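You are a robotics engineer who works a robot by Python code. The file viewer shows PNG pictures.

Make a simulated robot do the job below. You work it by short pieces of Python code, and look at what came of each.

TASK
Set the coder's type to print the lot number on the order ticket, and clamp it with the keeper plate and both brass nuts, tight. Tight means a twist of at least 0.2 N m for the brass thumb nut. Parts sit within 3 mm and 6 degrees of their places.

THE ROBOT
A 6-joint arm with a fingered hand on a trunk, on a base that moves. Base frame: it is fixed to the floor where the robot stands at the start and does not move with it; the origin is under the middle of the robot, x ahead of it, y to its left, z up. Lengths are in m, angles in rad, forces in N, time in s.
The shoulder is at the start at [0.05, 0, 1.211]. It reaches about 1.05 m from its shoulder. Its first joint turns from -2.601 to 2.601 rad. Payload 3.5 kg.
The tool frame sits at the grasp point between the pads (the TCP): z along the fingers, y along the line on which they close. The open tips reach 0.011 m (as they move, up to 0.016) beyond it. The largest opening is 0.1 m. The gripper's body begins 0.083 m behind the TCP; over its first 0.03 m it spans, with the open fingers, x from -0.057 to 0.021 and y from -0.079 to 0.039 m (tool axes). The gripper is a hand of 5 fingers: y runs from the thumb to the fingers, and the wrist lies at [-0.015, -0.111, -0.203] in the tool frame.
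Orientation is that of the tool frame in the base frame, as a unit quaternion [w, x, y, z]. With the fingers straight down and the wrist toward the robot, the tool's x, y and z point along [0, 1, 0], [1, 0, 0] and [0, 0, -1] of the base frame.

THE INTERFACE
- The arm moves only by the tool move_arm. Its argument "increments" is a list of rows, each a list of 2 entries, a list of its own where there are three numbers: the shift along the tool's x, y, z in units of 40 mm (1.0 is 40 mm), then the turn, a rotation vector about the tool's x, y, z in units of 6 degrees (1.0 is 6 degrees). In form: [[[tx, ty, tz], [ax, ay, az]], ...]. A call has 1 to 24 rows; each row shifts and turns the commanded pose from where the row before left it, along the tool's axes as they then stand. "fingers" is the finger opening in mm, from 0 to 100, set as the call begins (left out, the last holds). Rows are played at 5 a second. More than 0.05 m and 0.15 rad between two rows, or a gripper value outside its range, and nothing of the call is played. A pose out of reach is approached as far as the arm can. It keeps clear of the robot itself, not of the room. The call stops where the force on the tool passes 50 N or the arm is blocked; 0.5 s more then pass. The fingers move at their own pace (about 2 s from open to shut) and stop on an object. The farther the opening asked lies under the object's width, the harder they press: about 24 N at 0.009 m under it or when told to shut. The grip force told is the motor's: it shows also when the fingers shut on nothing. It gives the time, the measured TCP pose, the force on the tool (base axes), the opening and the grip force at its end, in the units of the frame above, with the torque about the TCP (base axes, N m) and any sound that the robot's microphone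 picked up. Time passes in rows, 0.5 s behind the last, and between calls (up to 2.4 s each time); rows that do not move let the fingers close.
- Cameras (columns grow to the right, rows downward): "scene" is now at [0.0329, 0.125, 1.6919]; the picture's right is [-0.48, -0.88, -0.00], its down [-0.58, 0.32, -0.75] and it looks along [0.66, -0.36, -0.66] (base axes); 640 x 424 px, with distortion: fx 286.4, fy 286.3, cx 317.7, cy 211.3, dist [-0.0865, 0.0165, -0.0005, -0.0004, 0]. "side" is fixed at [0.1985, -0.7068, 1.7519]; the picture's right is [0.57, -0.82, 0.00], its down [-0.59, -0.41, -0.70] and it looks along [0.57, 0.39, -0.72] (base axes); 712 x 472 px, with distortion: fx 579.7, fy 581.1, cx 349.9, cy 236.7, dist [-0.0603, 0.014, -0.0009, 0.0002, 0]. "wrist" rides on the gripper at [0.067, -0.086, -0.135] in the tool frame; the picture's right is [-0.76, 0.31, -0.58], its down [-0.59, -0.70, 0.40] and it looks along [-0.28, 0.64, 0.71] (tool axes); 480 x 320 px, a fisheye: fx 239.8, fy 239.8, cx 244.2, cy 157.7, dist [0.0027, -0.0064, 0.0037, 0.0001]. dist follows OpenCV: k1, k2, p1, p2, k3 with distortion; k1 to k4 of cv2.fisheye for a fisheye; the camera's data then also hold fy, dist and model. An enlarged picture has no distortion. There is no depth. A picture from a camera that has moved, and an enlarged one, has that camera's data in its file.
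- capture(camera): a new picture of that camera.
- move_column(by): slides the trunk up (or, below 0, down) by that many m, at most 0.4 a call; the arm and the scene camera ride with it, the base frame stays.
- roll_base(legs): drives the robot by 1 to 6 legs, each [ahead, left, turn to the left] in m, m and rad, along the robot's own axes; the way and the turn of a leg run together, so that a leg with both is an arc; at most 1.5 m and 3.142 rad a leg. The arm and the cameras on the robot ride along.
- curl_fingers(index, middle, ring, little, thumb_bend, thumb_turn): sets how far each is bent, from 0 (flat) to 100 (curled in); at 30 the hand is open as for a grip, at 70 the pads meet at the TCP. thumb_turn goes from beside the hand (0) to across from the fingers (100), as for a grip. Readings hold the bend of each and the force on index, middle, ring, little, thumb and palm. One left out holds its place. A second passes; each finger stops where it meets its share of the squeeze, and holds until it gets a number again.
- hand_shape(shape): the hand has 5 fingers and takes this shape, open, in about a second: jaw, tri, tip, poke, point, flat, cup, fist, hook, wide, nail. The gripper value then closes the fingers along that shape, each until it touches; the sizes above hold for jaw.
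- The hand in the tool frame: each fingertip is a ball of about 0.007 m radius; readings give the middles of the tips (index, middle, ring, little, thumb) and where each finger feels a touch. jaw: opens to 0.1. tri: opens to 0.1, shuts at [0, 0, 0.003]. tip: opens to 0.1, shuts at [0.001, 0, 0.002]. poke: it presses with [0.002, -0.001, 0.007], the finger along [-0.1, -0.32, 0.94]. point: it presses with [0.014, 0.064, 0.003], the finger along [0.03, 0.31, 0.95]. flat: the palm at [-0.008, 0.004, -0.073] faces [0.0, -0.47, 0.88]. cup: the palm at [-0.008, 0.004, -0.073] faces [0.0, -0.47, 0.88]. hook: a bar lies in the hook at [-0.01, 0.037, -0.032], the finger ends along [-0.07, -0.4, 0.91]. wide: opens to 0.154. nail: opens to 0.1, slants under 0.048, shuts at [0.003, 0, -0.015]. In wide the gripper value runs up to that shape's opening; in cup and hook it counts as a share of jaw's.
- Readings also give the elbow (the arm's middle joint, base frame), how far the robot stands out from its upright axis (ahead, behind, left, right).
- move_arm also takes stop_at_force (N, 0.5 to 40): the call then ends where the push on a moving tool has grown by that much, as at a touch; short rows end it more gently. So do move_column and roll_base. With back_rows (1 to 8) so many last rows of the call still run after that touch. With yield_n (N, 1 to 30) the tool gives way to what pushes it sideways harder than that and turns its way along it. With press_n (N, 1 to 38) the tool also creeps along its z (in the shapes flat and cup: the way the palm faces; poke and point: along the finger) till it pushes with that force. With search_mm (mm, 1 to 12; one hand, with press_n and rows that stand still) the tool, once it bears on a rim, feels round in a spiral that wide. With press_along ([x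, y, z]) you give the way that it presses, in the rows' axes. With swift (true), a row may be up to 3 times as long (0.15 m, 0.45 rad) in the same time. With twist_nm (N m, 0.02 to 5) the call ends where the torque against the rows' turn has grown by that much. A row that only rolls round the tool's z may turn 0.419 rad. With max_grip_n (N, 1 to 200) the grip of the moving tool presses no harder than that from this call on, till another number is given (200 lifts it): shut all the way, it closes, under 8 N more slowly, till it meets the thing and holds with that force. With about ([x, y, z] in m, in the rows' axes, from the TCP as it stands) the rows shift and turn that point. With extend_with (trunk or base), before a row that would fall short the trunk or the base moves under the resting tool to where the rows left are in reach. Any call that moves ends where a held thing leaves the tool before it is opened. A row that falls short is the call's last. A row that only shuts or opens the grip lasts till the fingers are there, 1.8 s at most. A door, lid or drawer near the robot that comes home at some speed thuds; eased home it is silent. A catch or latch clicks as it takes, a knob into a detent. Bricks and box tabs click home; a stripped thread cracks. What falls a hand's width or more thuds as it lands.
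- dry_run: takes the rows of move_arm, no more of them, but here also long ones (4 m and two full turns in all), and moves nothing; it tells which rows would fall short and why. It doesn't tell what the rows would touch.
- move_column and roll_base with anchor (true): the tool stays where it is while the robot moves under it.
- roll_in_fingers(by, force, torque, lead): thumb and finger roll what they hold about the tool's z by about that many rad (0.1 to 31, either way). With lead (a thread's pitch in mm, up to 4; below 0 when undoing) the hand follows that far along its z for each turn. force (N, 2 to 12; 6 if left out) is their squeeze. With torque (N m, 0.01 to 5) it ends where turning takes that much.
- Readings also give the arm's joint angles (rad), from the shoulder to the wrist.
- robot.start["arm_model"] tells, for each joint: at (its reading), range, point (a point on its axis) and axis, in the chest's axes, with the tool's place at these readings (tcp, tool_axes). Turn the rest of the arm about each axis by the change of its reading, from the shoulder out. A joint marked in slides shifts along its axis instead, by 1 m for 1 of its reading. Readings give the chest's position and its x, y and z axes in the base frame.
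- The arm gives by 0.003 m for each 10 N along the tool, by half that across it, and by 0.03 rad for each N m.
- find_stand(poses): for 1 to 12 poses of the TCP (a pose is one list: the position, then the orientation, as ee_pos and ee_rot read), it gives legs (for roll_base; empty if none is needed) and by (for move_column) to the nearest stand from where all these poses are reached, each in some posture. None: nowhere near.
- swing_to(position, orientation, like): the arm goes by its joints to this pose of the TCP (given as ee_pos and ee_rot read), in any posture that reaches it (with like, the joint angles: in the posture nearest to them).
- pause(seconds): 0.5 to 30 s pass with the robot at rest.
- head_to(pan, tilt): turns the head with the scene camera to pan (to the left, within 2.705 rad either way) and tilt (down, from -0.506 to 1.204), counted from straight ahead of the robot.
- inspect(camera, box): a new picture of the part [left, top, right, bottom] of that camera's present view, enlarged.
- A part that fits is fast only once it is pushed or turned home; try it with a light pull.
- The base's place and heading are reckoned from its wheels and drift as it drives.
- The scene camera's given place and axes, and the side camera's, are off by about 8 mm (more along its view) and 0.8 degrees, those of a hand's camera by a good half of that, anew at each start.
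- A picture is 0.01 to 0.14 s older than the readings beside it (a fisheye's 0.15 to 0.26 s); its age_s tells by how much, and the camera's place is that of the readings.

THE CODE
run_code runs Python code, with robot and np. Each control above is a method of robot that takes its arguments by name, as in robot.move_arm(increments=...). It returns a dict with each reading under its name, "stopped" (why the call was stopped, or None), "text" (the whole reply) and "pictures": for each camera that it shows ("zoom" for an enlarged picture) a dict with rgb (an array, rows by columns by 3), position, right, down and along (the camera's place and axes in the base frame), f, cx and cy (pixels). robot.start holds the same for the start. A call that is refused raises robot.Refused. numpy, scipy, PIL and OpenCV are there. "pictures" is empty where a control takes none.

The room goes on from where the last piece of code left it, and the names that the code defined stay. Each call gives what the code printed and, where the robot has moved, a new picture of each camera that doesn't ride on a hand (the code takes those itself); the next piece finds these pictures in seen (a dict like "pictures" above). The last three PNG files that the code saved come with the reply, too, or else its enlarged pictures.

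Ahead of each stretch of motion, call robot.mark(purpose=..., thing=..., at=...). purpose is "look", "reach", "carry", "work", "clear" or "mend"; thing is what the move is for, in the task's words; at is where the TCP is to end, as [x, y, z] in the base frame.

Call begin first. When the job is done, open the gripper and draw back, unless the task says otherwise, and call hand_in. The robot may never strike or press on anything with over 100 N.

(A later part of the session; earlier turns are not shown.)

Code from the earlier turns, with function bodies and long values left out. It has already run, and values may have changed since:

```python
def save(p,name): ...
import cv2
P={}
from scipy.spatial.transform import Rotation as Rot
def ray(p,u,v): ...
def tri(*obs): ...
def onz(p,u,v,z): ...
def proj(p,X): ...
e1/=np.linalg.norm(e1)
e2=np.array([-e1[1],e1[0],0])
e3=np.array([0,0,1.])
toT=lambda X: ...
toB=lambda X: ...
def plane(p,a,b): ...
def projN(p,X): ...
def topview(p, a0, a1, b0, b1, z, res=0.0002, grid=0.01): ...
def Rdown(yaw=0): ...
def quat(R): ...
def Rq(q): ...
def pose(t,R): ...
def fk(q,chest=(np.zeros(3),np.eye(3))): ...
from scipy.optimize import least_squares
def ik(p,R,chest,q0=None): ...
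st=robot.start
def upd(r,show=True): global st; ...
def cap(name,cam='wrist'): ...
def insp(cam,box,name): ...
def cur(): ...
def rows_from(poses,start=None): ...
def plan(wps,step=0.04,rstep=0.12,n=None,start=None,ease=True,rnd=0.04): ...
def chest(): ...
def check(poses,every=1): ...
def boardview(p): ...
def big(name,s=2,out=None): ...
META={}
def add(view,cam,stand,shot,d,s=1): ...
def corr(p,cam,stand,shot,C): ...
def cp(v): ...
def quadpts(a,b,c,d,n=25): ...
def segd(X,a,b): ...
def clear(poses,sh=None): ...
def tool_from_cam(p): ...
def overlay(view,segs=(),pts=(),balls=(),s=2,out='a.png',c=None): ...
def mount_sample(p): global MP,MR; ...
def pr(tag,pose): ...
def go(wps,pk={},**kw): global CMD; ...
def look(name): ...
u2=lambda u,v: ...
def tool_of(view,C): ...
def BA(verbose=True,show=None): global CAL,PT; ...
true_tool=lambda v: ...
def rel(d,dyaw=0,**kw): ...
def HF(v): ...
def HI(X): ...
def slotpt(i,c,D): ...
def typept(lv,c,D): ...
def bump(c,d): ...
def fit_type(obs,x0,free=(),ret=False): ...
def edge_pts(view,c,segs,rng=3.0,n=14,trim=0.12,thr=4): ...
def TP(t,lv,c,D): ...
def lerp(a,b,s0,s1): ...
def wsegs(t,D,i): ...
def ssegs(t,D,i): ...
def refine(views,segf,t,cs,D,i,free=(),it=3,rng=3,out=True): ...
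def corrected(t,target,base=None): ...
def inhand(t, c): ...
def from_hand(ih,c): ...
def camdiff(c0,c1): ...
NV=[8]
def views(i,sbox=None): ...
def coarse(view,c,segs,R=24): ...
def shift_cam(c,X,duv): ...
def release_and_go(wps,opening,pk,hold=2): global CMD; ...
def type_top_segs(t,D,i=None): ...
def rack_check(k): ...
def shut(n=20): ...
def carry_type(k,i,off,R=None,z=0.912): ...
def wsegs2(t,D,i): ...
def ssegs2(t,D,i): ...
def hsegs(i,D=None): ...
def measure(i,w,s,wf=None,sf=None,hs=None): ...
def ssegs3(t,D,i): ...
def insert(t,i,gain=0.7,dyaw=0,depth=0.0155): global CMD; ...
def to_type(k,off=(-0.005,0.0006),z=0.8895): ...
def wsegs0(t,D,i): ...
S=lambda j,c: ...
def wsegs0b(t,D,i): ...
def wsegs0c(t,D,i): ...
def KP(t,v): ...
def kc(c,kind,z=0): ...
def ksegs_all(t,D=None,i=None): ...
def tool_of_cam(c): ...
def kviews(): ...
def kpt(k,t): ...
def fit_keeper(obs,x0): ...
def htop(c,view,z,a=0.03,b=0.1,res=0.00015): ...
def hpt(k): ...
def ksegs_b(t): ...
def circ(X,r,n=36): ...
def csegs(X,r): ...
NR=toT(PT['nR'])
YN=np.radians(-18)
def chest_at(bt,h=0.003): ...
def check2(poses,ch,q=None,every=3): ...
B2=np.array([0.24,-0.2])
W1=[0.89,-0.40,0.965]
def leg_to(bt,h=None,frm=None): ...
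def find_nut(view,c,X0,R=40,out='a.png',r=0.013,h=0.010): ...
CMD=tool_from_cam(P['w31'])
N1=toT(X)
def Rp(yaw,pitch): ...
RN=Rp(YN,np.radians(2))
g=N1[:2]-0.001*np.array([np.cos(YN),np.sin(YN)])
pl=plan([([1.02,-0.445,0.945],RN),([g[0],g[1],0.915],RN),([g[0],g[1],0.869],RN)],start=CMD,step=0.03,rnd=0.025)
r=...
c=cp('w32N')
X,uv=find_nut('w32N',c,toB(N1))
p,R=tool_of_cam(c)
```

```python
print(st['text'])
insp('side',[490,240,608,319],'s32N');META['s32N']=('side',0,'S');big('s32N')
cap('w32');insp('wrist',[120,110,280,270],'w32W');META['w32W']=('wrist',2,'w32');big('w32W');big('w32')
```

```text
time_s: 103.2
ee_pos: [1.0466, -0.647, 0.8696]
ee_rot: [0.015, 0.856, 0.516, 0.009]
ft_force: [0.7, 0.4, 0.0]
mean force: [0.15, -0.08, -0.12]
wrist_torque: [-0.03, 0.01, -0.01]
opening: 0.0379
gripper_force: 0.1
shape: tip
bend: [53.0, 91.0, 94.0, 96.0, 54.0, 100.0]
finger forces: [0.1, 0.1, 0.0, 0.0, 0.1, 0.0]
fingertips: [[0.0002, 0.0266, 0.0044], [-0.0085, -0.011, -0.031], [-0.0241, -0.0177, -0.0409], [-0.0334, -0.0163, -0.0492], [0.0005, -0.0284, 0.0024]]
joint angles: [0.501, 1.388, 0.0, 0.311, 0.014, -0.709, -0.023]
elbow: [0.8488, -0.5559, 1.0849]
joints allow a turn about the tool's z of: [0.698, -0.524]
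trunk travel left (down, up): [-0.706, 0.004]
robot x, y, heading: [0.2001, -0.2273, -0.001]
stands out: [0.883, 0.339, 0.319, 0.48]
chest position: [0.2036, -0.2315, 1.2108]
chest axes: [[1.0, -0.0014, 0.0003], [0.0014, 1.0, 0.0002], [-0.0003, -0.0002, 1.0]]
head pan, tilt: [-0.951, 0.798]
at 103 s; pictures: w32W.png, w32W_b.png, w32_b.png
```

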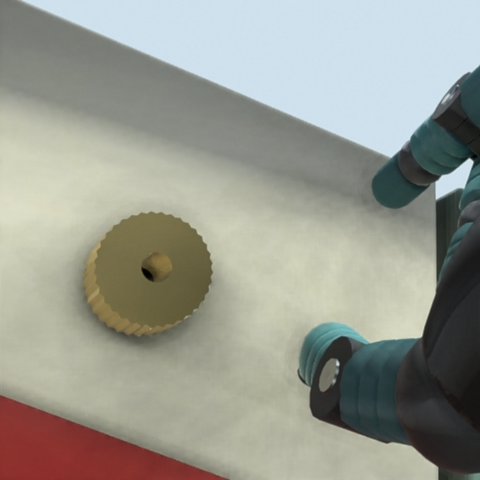

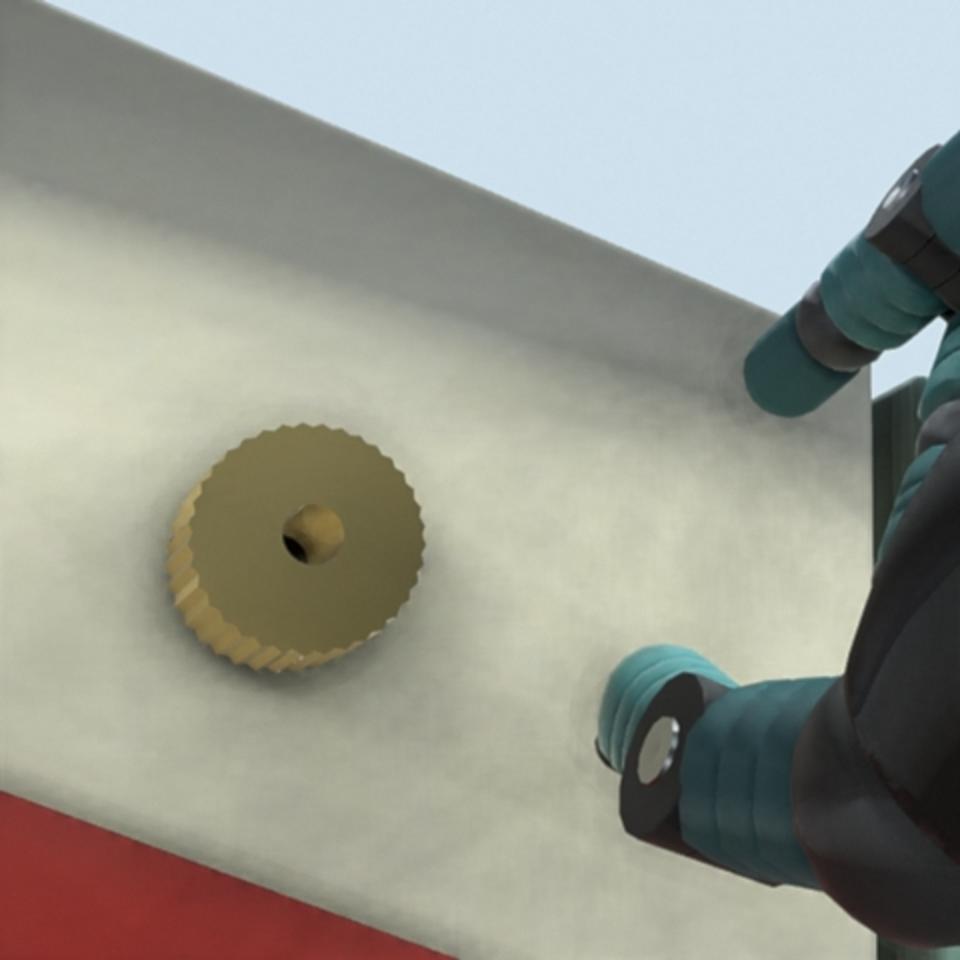

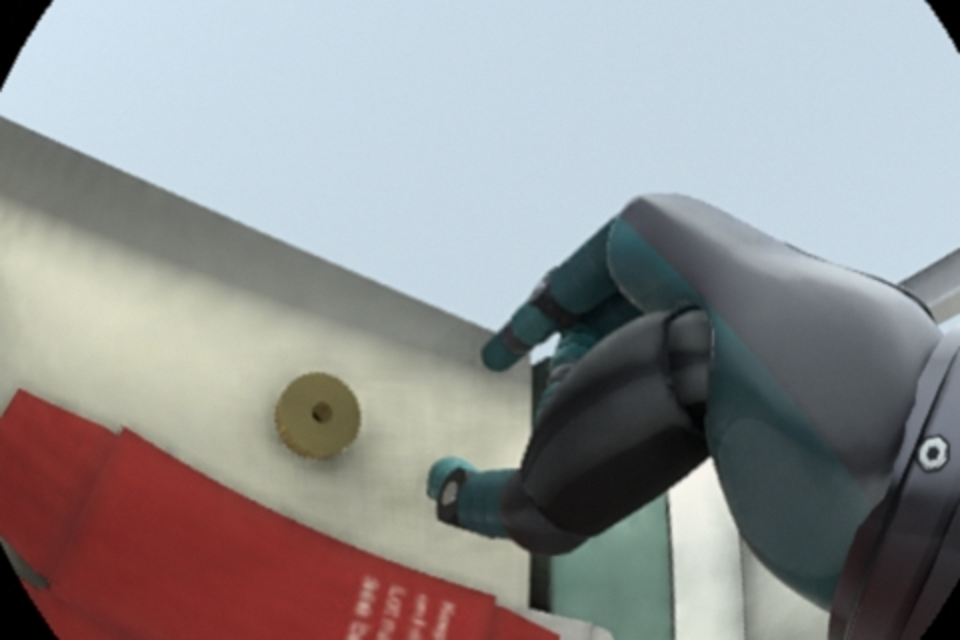

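```python
c=cp('w32W');X=onz(c,*u2(313,534),0.8607);print('nut now',toT(X))
Xs=onz(cp('s32N'),*find_nut('s32N',cp('s32N'),X)[1],0.8557);print('side says',toT(Xs))
for z in (0.857,0.8607,0.864):
    Xz=onz(c,*u2(313,534),z);print(z,[round(float(np.linalg.norm(onz(c,*u2(*uv),z)-Xz))*1000,2) for uv in [(308,424),(425,540),(189,540),(300,655)]])
overlay('w32W',segs=csegs(X,0.013)+csegs(X-[0,0,0.009],0.013)+csegs(X,0.003),c=c);big('s32N')
N1=toT(X);p,R=tool_of_cam(c);pr('tool',(p,R));pr('cmd',CMD)
for yaw in (-18,0,8,15):
    RN=Rp(np.radians(yaw),np.radians(2));cc=toT(CMD[0])
    pl=plan([([cc[0]-0.004,cc[1]+0.012,0.885],Rp(np.radians(-18+(yaw+18)*.35),np.radians(2))),([N1[0],N1[1],0.885],RN),([N1[0],N1[1],0.864],RN)],start=CMD,step=0.02,rnd=0.012);print(yaw);check2(pl,chest(),every=20)
```

```text
nut now [ 1.1256 -0.4085  0.8607]
side says [ 1.125  -0.4095  0.8557]
0.857 [13.44, 13.58, 13.43, 13.69]
0.8607 [13.09, 13.22, 13.07, 13.33]
0.864 [12.78, 12.9, 12.76, 13.01]
tool [ 1.1405 -0.462   0.869 ] yaw -18.16 tilt [ 1.86 -0.63]
cmd [ 1.1405 -0.4627  0.869 ] yaw -18.00 tilt [ 1.9  -0.62]
-18
0 [ 1.1395 -0.4597  0.873 ] [ 0.5    1.394  0.     0.307  0.019 -0.712 -0.028] 
6 [ 1.1256 -0.4085  0.864 ] [ 0.441  1.376  0.     0.28  -0.039 -0.695  0.062] 
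clearance [((0.013, 6), ('cam', 'ticket')), ((0.031, 4), ('arm', 'ticket')), ((0.047, 5), ('wrist', 'ticket')), ((0.054, 0), ('idx', 'wall')), ((0.072, 0), ('lit', 'wall'))]
0
0 [ 1.1395 -0.4597  0.873 ] [ 0.504  1.394  0.     0.307  0.049 -0.713 -0.075] 
6 [ 1.1256 -0.4085  0.864 ] [ 0.489  1.378 -0.     0.29   0.299 -0.744 -0.476] 
clearance [((0.039, 5), ('cam', 'ticket')), ((0.054, 0), ('idx', 'wall')), ((0.063, 4), ('arm', 'ticket')), ((0.069, 3), ('lit', 'wall')), ((0.08, 0), ('palm', 'wall'))]
8
0 [ 1.1396 -0.4601  0.8725] [ 0.506  1.393  0.     0.308  0.058 -0.713 -0.088] 
6 [ 1.1256 -0.4085  0.864 ] [ 0.508  1.38   0.     0.298  0.418 -0.801 -0.684] 
clearance [((0.053, 0), ('idx', 'wall')), ((0.054, 5), ('cam', 'ticket')), ((0.064, 3), ('lit', 'wall')), ((0.075, 0), ('arm', 'ticket')), ((0.079, 0), ('palm', 'wall'))]
15
0 [ 1.1398 -0.4606  0.8718] [ 0.506  1.393  0.     0.308  0.058 -0.713 -0.09 ] 
7 [ 1.1256 -0.4085  0.864 ] [ 0.523  1.382  0.     0.307  0.501 -0.863 -0.846] 
clearance [((0.053, 0), ('idx', 'wall')), ((0.061, 7), ('lit', 'wall')), ((0.065, 4), ('cam', 'ticket')), ((0.075, 0), ('arm', 'ticket')), ((0.079, 0), ('palm', 'wall'))]
at 103 s; pictures: a.png, s32N_b.png
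```

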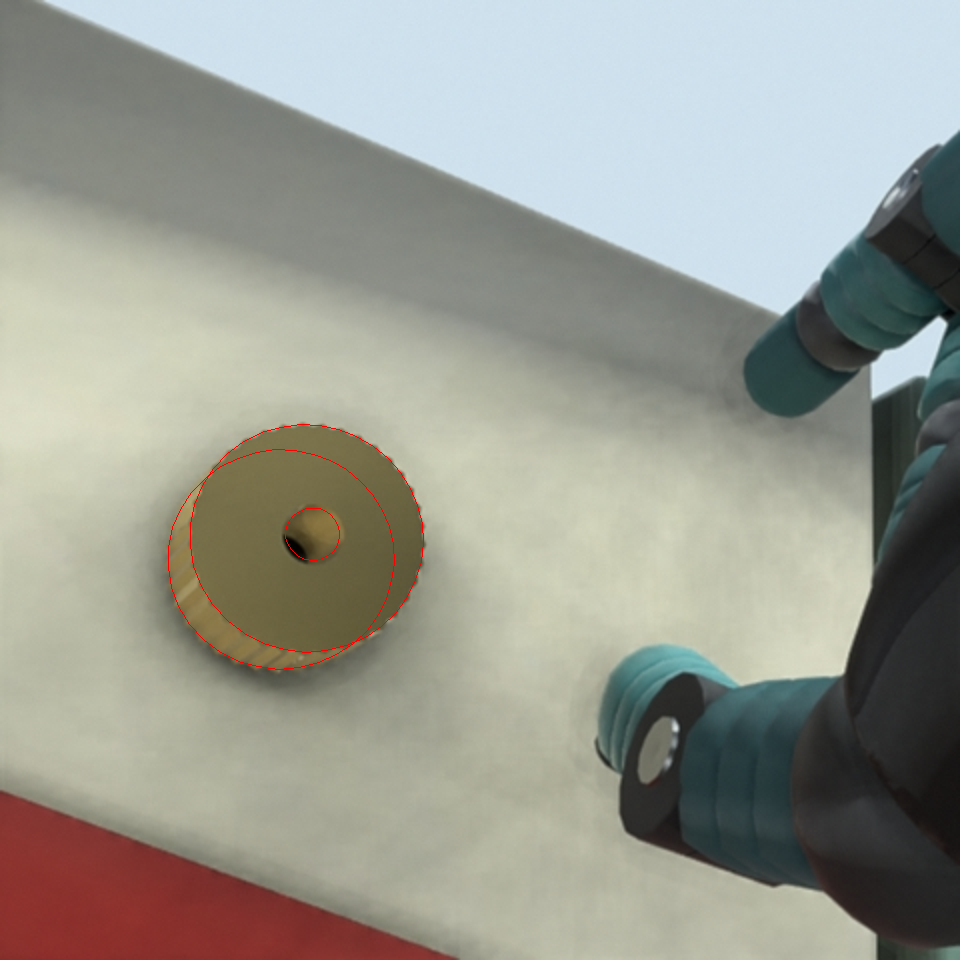

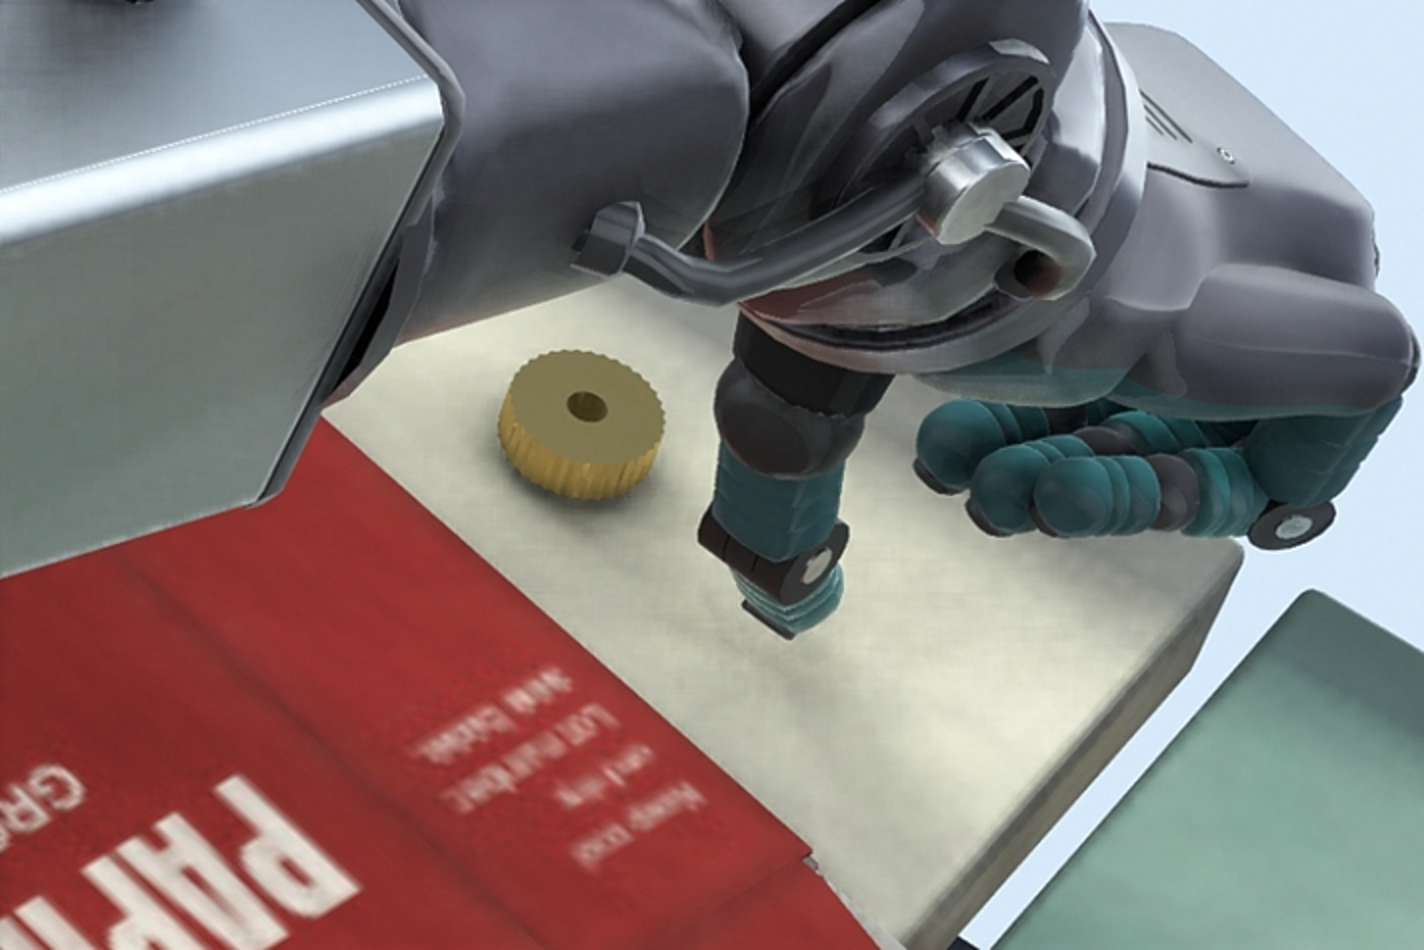

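```python
a=toT(onz(c,*u2(0,790),0.853));b=toT(onz(c,*u2(450,958),0.853));d=(b-a)/np.linalg.norm(b-a);print('carton edge from nut',np.cross(N1-a,d)[2],np.degrees(np.arctan2(d[1],d[0])))
robot.mark(purpose='mend',thing='right brass nut',at=list(map(float,toB([N1[0],N1[1],0.863]))))
YN=np.radians(8);RN=Rp(YN,np.radians(2));cc=toT(CMD[0]);g=N1[:2]+[-0.0003,-0.0008]
r=go([([cc[0]-0.003,cc[1]+0.008,0.887],Rp(np.radians(-9),np.radians(2))),([g[0],g[1],0.887],RN),([g[0],g[1],0.8665],RN)],pk=dict(step=0.016,rnd=0.012,rstep=0.1),fingers=37,hold=2);print(r['fingertips'][0],r['fingertips'][4],r['joint angles'])
def nut_view(stand):
    n=NV[0]=max(NV[0],33);NV[0]+=1;w='w%dN'%n;insp('wrist',[185,165,275,255],w);META[w]=('wrist',stand,'w%d'%n);return w
w=nut_view(2);big(w);insp('side',[490,240,608,319],'s33N');big('s33N')
```

```text
carton edge from nut -0.032781009001223695 -102.4144328909546
t 105.2 T [ 1.125  -0.4077  0.8654] yaw 7.89 tilt [1.99 0.39] F [-0.   0.6 -0.4] Tq [-0.041  0.003  0.01 ] open 0.0364 grip 0.1 stop None
[-0.0005, 0.0262, 0.0041] [-0.0002, -0.0273, 0.0027] [0.506, 1.382, 0.0, 0.3, 0.414, -0.803, -0.675]
at 105 s; pictures: scene, side, w33N_b.png, s33N.png, s33N_b.png
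```

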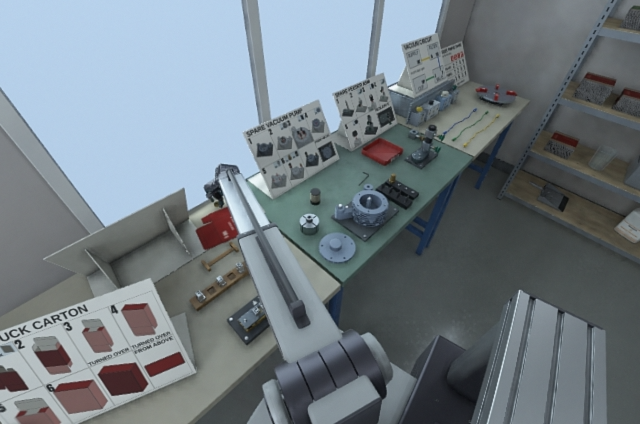

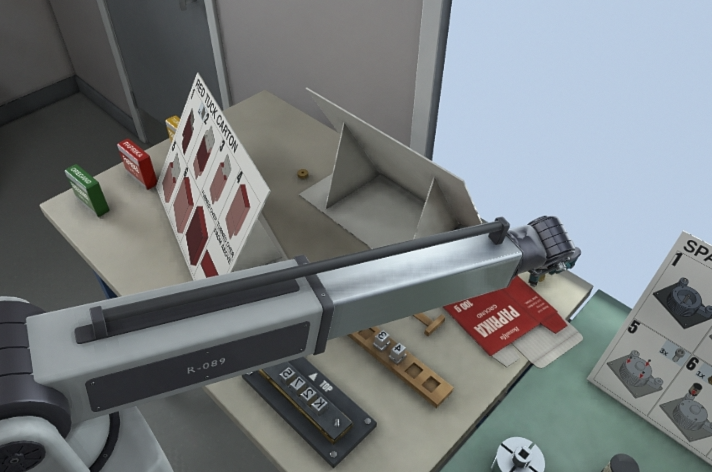

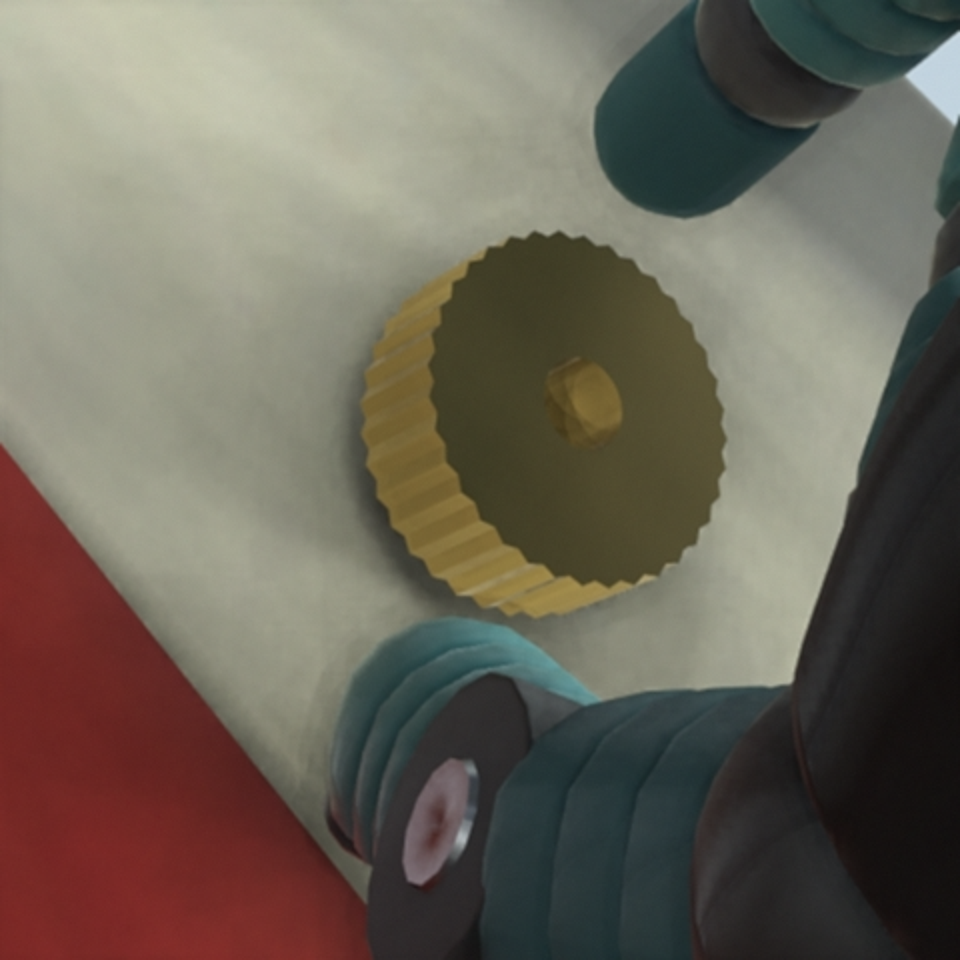

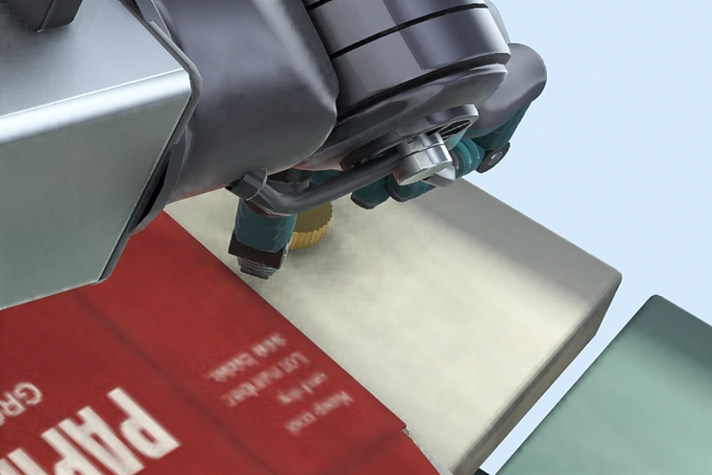

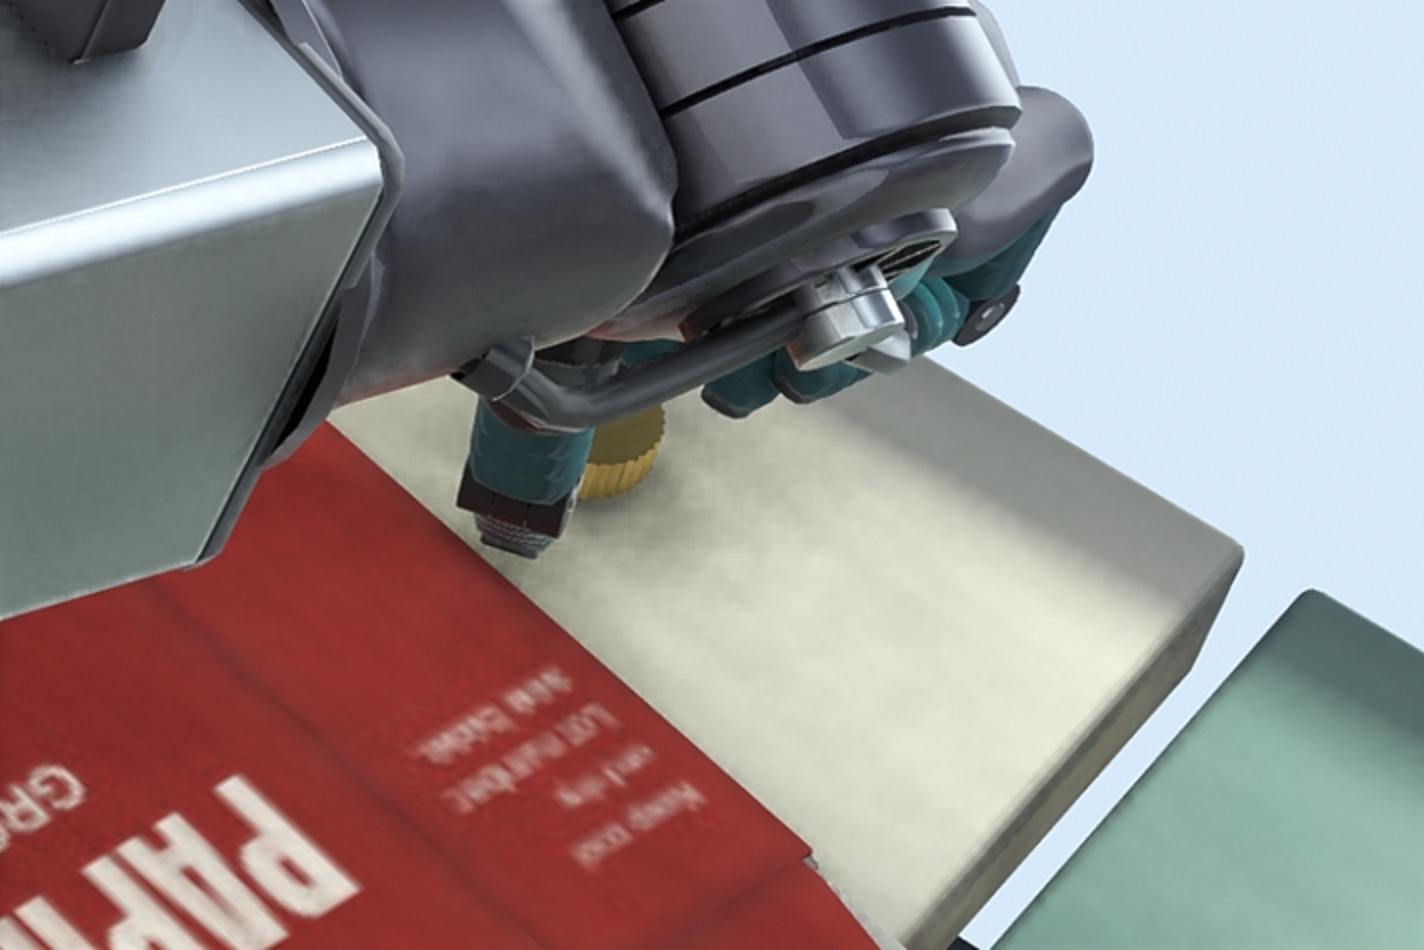

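```python
ND=dict(r=0.0129,h=0.009,rh=0.0032)
def nsegs(x,c,arcs,D=ND):
    """x: top centre (base) + tilt (about e1,e2); arcs: (level, a0, a1) in degrees from e1"""
    Rn=Rot.from_rotvec(x[3]*e1+x[4]*e2).as_matrix();L=[]
    for lv,a0,a1 in arcs:
        r=D['rh'] if lv=='h' else D['r'];z=-D['h'] if lv=='b' else 0
        A=np.radians(np.linspace(a0,a1,max(2,int(abs(a1-a0)/12)+1)));q=[x[:3]+Rn@(r*(np.cos(a)*e1+np.sin(a)*e2)+z*e3) for a in A];L+=list(zip(q[:-1],q[1:]))
    return L
def fit_nut(vs,x0,free=(),prior=None,it=4,rng=5,out=('a.png','b.png')):
    """vs: [(view,cam,arcs)]"""
    x=np.array(x0,float);D=dict(ND)
    for k in range(it):
        EP=[edge_pts(v,c,nsegs(x,c,a,D),rng=rng if k<2 else 3.5,n=4,trim=0.125,thr=2) for v,c,a in vs]
        def res(y):
            DD=dict(D);DD.update({kk:D[kk]+y[5+m] for m,kk in enumerate(free)});o=[]
            for (v,c,a),ep in zip(vs,EP):
                U=projN(c,np.array(nsegs(x+y[:5],c,a,DD)));J=np.array([e[0] for e in ep]);Q=np.array([e[1] for e in ep]);d=U[J,1]-U[J,0];d/=np.linalg.norm(d,axis=1)[:,None];w_=Q-U[J,0];o.append((w_[:,0]*d[:,1]-w_[:,1]*d[:,0])/1.5)
            return np.r_[np.concatenate(o),((x+y[:5])-np.array(x0))/(prior if prior is not None else np.array([.01,.01,.01,.1,.1])),y[5:]/0.001]
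        s=least_squares(res,np.zeros(5+len(free)),x_scale=1e-3,loss='soft_l1');x=x+s.x[:5];D.update({kk:D[kk]+s.x[5+m] for m,kk in enumerate(free)})
    sd=np.sqrt(np.diag(np.linalg.inv(s.jac.T@s.jac)))
    print('nut top',toT(x[:3]),'sd mm',(sd[:3]*1000).round(2),'tilt deg',np.degrees(x[3:]).round(1),np.degrees(sd[3:5]).round(1),{k:round(float(D[k])*1000,2) for k in free})
    for (v,c,a),o in zip(vs,out): overlay(v,segs=nsegs(x,c,a,D),c=c,out=o)
    return x,D
c=cp(w);X=onz(c,*u2(584,403),0.8607)
x,D=fit_nut([(w,c,[('t',0,360),('b',60,215),('h',0,360)])],np.r_[X,0,0],free=('r','h','rh'),prior=np.array([.01,.01,.00003,.002,.002]))
p,R=tool_of_cam(c);print('in tool',(R.T@(x[:3]-p)*1000).round(1));pr('tool',(p,R));pr('cmd',CMD)
x2,D2=fit_nut([('w32W',cp('w32W'),[('t',0,360),('b',90,190),('h',0,360)])],np.r_[toB(N1),0,0],free=('r','h','rh'),prior=np.array([.01,.01,.00003,.002,.002]),out=())
```

```text
nut top [ 1.1276 -0.4086  0.8607] sd mm [0.03 0.03 0.03] tilt deg [0. 0.] [0.1 0.1] {'r': 13.17, 'h': 9.4, 'rh': 3.34}
in tool [-1.9  1.7  6.1]
tool [ 1.1256 -0.407   0.8668] yaw 7.88 tilt [1.78 0.42]
cmd [ 1.1253 -0.4093  0.8665] yaw 8.00 tilt [1.98 0.28]
nut top [ 1.1257 -0.4085  0.8607] sd mm [0.03 0.03 0.03] tilt deg [ 0. -0.] [0.1 0.1] {'r': 13.09, 'h': 9.29, 'rh': 3.38}
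at 105 s; pictures: a.png
```

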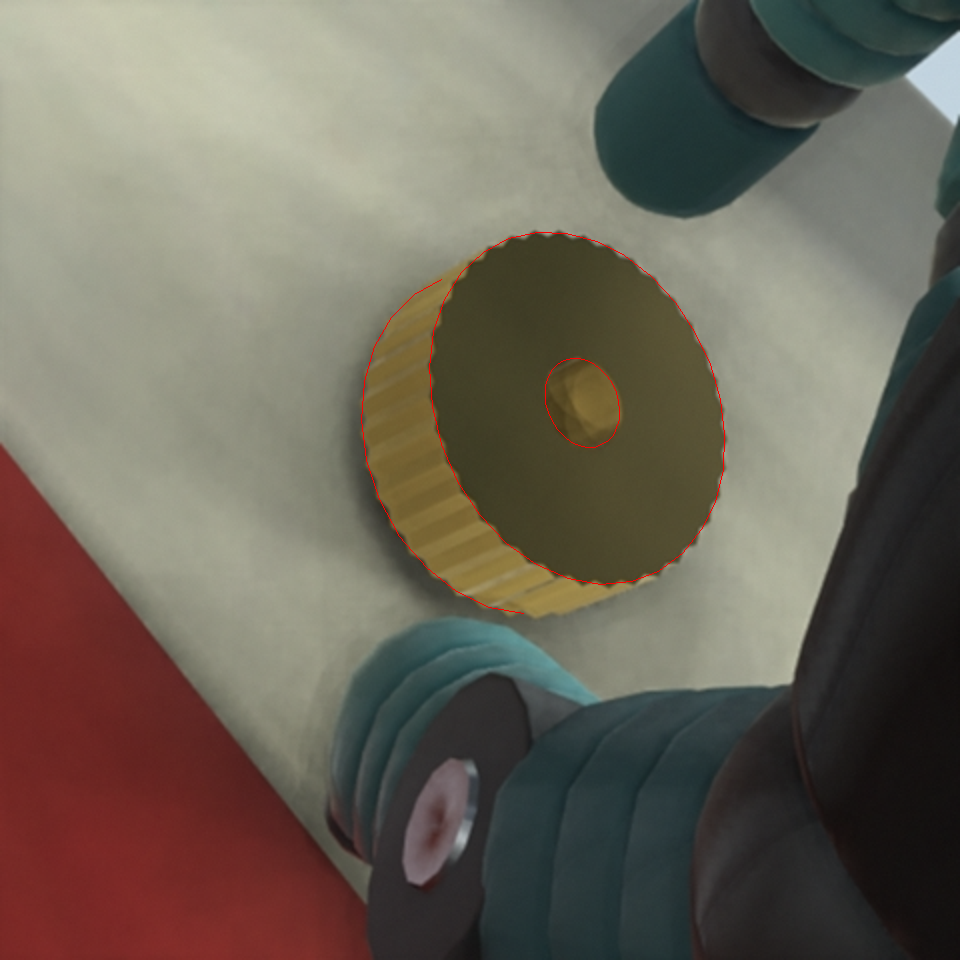

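```python
ND.update(r=0.0131,h=0.0093,rh=0.00333)
robot.mark(purpose='reach',thing='right brass nut',at=list(map(float,toB([N1[0],N1[1],0.861]))))
def touch_down(dxy_tool,depth,force=2.0,step=0.0015,**kw):
    global CMD
    d=CMD[1]@np.r_[dxy_tool,0];d[2]=0;c=CMD[0]+d;R=CMD[1];n=int(np.ceil(depth/step))
    pl=[(c,R)]+[(c-[0,0,depth*k/n],R) for k in range(1,n+1)]
    z0=tool_from_cam(robot.capture(camera='wrist')['pictures']['wrist'])[0][2]
    r=upd(robot.move_arm(increments=rows_from(pl,CMD),stop_at_force=force,**kw))
    dz=tool_from_cam(robot.capture(camera='wrist')['pictures']['wrist'])[0][2]-z0;CMD=(c+[0,0,dz],R) if r['stopped'] else pl[-1];print('sank mm %.1f'%(-dz*1000),r['finger forces'],r['touch']);return r
r=touch_down([-0.0016,0.0010],0.009)
w=nut_view(2);c=cp(w);x,D=fit_nut([(w,c,[('t',0,360),('b',60,170),('h',0,360)])],np.r_[x[:3],0,0],free=('r',),prior=np.array([.01,.01,.00003,.002,.002]),rng=8)
p,R=tool_of_cam(c);print('in tool',(R.T@(x[:3]-p)*1000).round(1));pr('tool',(p,R))
```

```text
t 106.6 T [ 1.1253 -0.4106  0.8627] yaw 7.89 tilt [1.9  0.46] F [-1.4  0.6 -0.4] Tq [-0.01  -0.002 -0.01 ] open 0.0364 grip 0.1 stop stopped in row 5: the force on the tool changed by as much as was asked; the commanded pose now lies on the row's line, as far along as the tool got
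sank mm 3.2 [0.1, 0.0, 0.0, 0.0, 0.4, 0.0] [None, None, None, None, [0.0035, -0.0292, 0.0117]]
nut top [ 1.1265 -0.408   0.8607] sd mm [0.03 0.03 0.03] tilt deg [ 0. -0.] [0.1 0.1] {'r': 13.09}
in tool [0.9 0.8 2.9]
tool [ 1.1258 -0.409   0.8635] yaw 7.86 tilt [1.83 0.42]
at 107 s; pictures: scene, side, w34N.png, a.png
```

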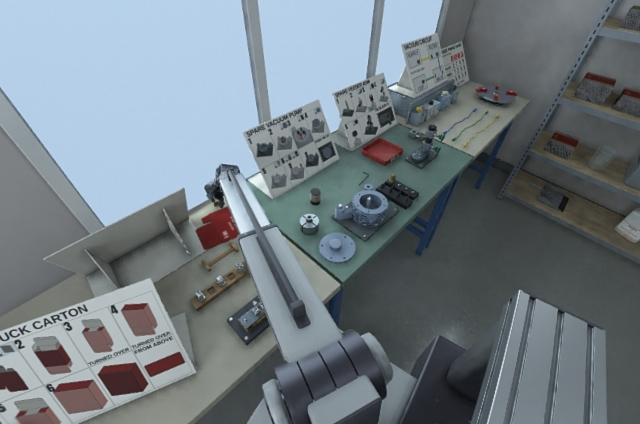

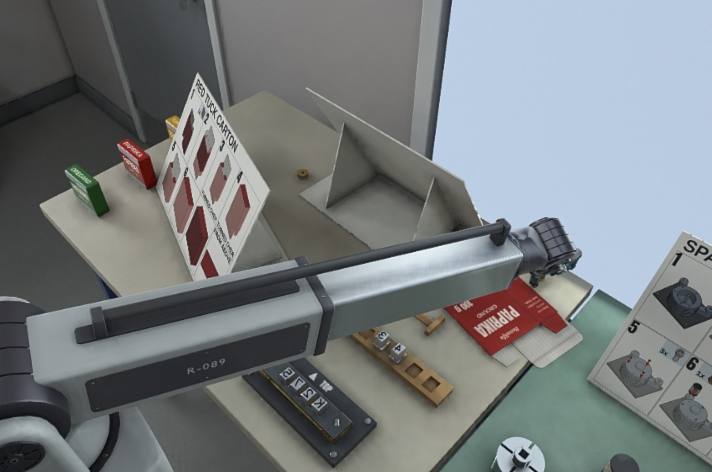

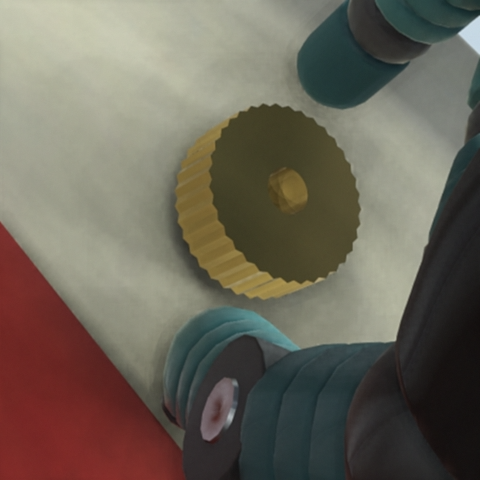

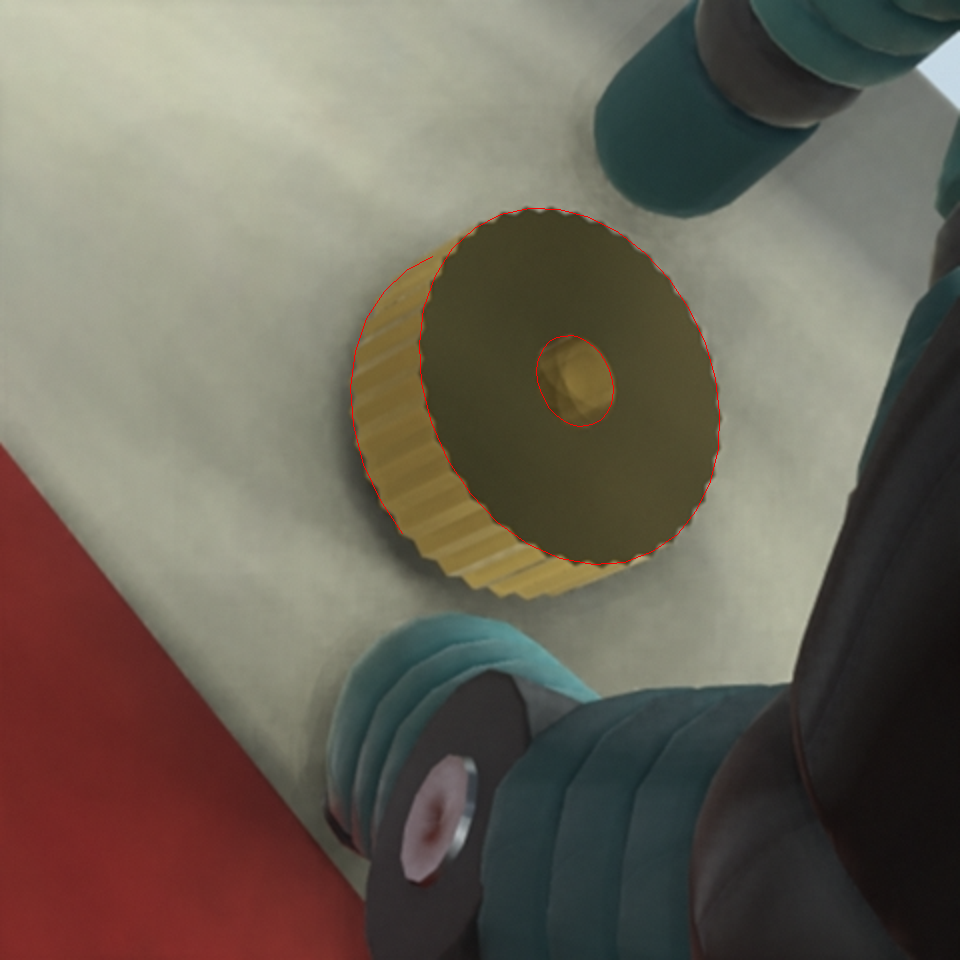

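```python
r=go([(toT(CMD[0])+[0,0,0.012],Rp(YN,0.0))],pk=dict(n=2))
r=upd(robot.hand_shape(shape='nail'));print(r['fingertips'])
r=upd(robot.move_arm(increments=[[[0,0,0],[0,0,0]]],fingers=36));print(r['fingertips'],r['bend'])
w=nut_view(2);big(w);insp('side',[490,240,608,319],'s35N');big('s35N')
```

```text
t 107.5 T [ 1.1254 -0.4112  0.8754] yaw 7.73 tilt [-0.04 -0.25] F [ 0.1 -0.7  1.1] Tq [ 0.021 -0.006  0.   ] open 0.0364 grip 0.1 stop None
t 108.4 T [ 1.1255 -0.4112  0.8754] yaw 7.73 tilt [-0.04 -0.25] F [-0.7 -0.8 -0.9] Tq [-0.005  0.03   0.02 ] open 0.0999 grip 0.1 stop None
[[0.0003, 0.0562, -0.0001], [-0.0085, -0.011, -0.031], [-0.0241, -0.0177, -0.0409], [-0.0334, -0.0163, -0.0492], [0.0008, -0.0568, 0.0033]]
t 110.3 T [ 1.1255 -0.4112  0.8754] yaw 7.73 tilt [-0.04 -0.25] F [-0.5 -0.8  0.4] Tq [-0.002  0.01   0.   ] open 0.0346 grip 0.0 stop None
[[0.0015, 0.0241, -0.0137], [-0.0089, -0.0121, -0.0333], [-0.0241, -0.0177, -0.0409], [-0.0334, -0.0163, -0.0492], [0.002, -0.0243, -0.0144]] [68.0, 92.0, 94.0, 96.0, 46.0, 100.0]
at 110 s; pictures: scene, side, w35N_b.png, s35N.png, s35N_b.png
```

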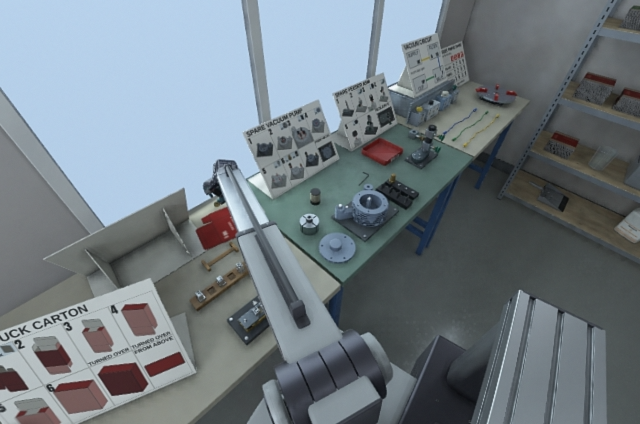

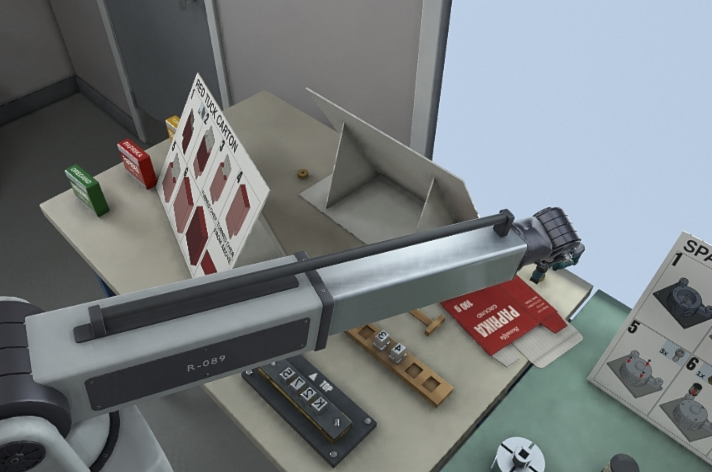

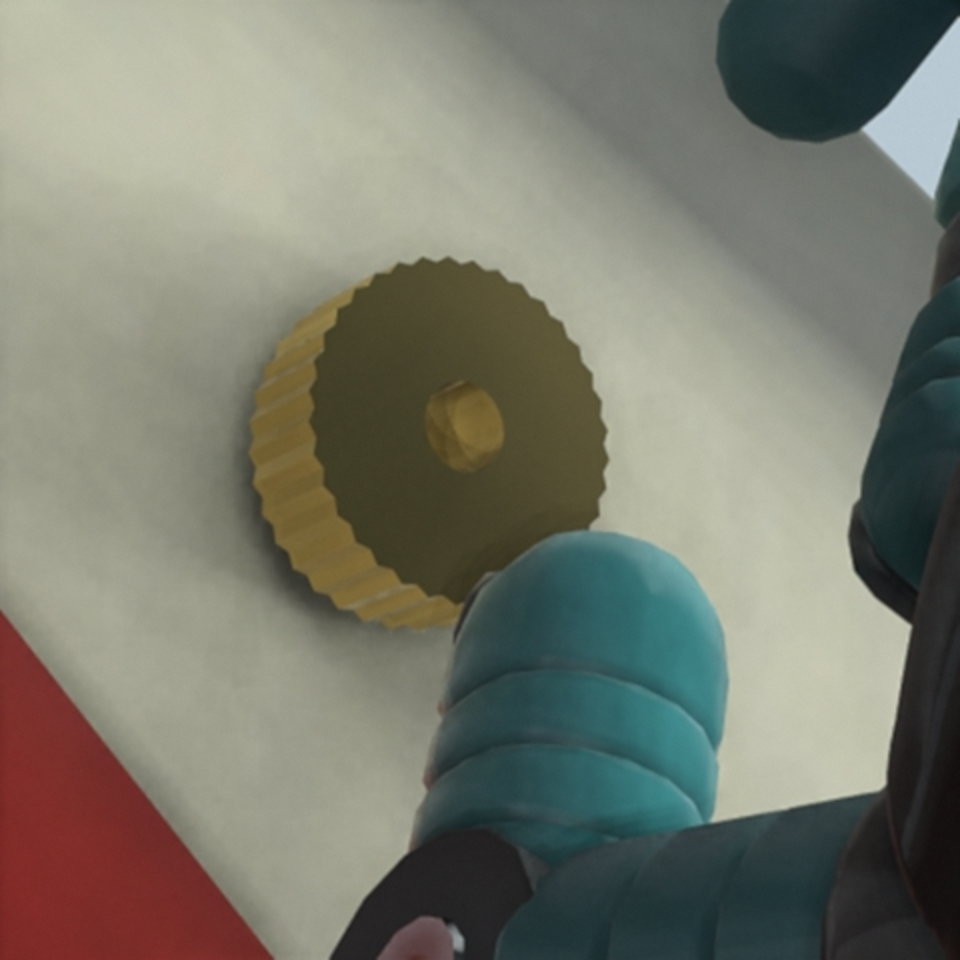

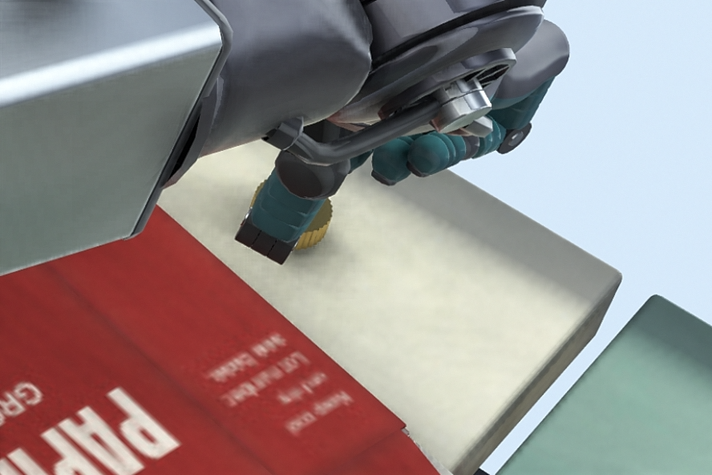

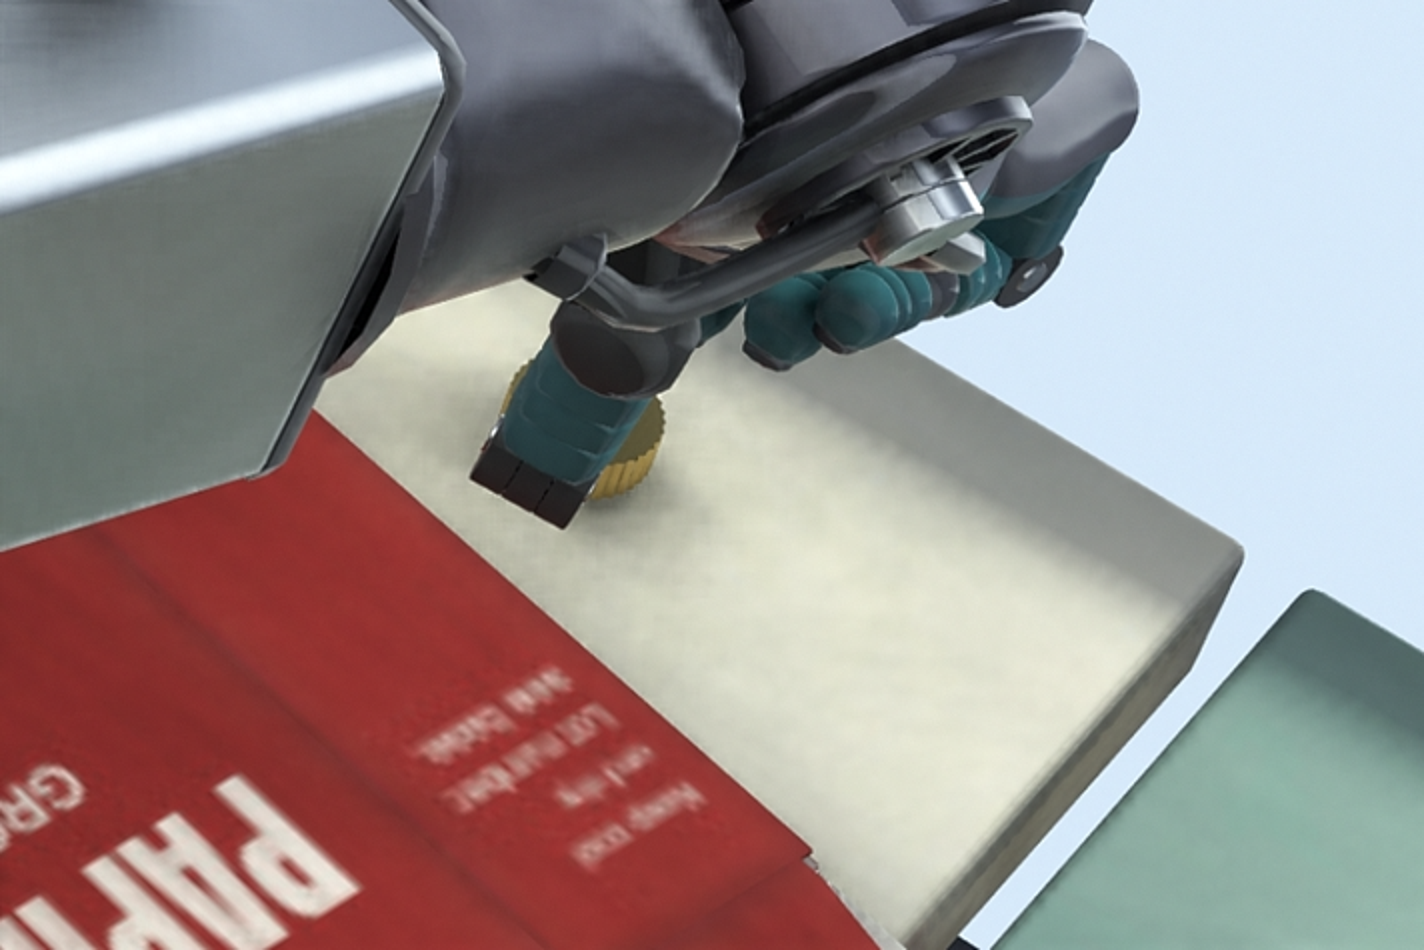

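```python
c=cp(w);X=onz(c,*u2(465,426),0.8607);x,D=fit_nut([(w,c,[('t',-120,170),('b',60,200),('h',0,360)])],np.r_[X,0,0],free=('r',),prior=np.array([.01,.01,.00003,.002,.002]),out=())
p,R=tool_of_cam(c);o=R.T@(x[:3]-p);print('in tool',(o*1000).round(1));pr('tool',(p,R))
dd=o[:2]-[0.0018,0.0];print(dd)
if np.abs(dd).max()<0.004:
    r=touch_down(dd*0.8,0.023,force=2.5,step=0.0025);print(r['fingertips'][0],r['fingertips'][4])
    n=NV[0];NV[0]+=1;w='w%dN'%n;insp('wrist',[205,155,305,255],w);META[w]=('wrist',2,'w%d'%n);big(w);insp('side',[490,240,608,319],'s36N');big('s36N')
```

```text
nut top [ 1.1256 -0.4078  0.8607] sd mm [0.03 0.03 0.03] tilt deg [ 0.  -0.1] [0.1 0.1] {'r': 12.9}
in tool [ 2.9 -1.2 13.7]
tool [ 1.1272 -0.4106  0.8744] yaw 7.74 tilt [-0.11 -0.19]
[ 0.0011 -0.0012]
t 112.8 T [ 1.1237 -0.4096  0.8536] yaw 7.73 tilt [-0.04 -0.25] F [-0.6  0.6 -0.1] Tq [ 0.002 -0.01   0.02 ] open 0.0353 grip 0.0 stop None
Traceback (most recent call last):
  File "code74", line 6, in <module>
    r=touch_down(dd*0.8,0.023,force=2.5,step=0.0025);print(r['fingertips'][0],r['fingertips'][4])
  File "code72", line 10, in touch_down
    dz=tool_from_cam(robot.capture(camera='wrist')['pictures']['wrist'])[0][2]-z0;CMD=(c+[0,0,dz],R) if r['stopped'] else pl[-1];print('sank mm %.1f'%(-dz*1000),r['finger forces'],r['touch']);return r
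                                                                                                                                                                                    ~^^^^^^^^^
KeyError: 'touch'
at 113 s; pictures: scene, side
```

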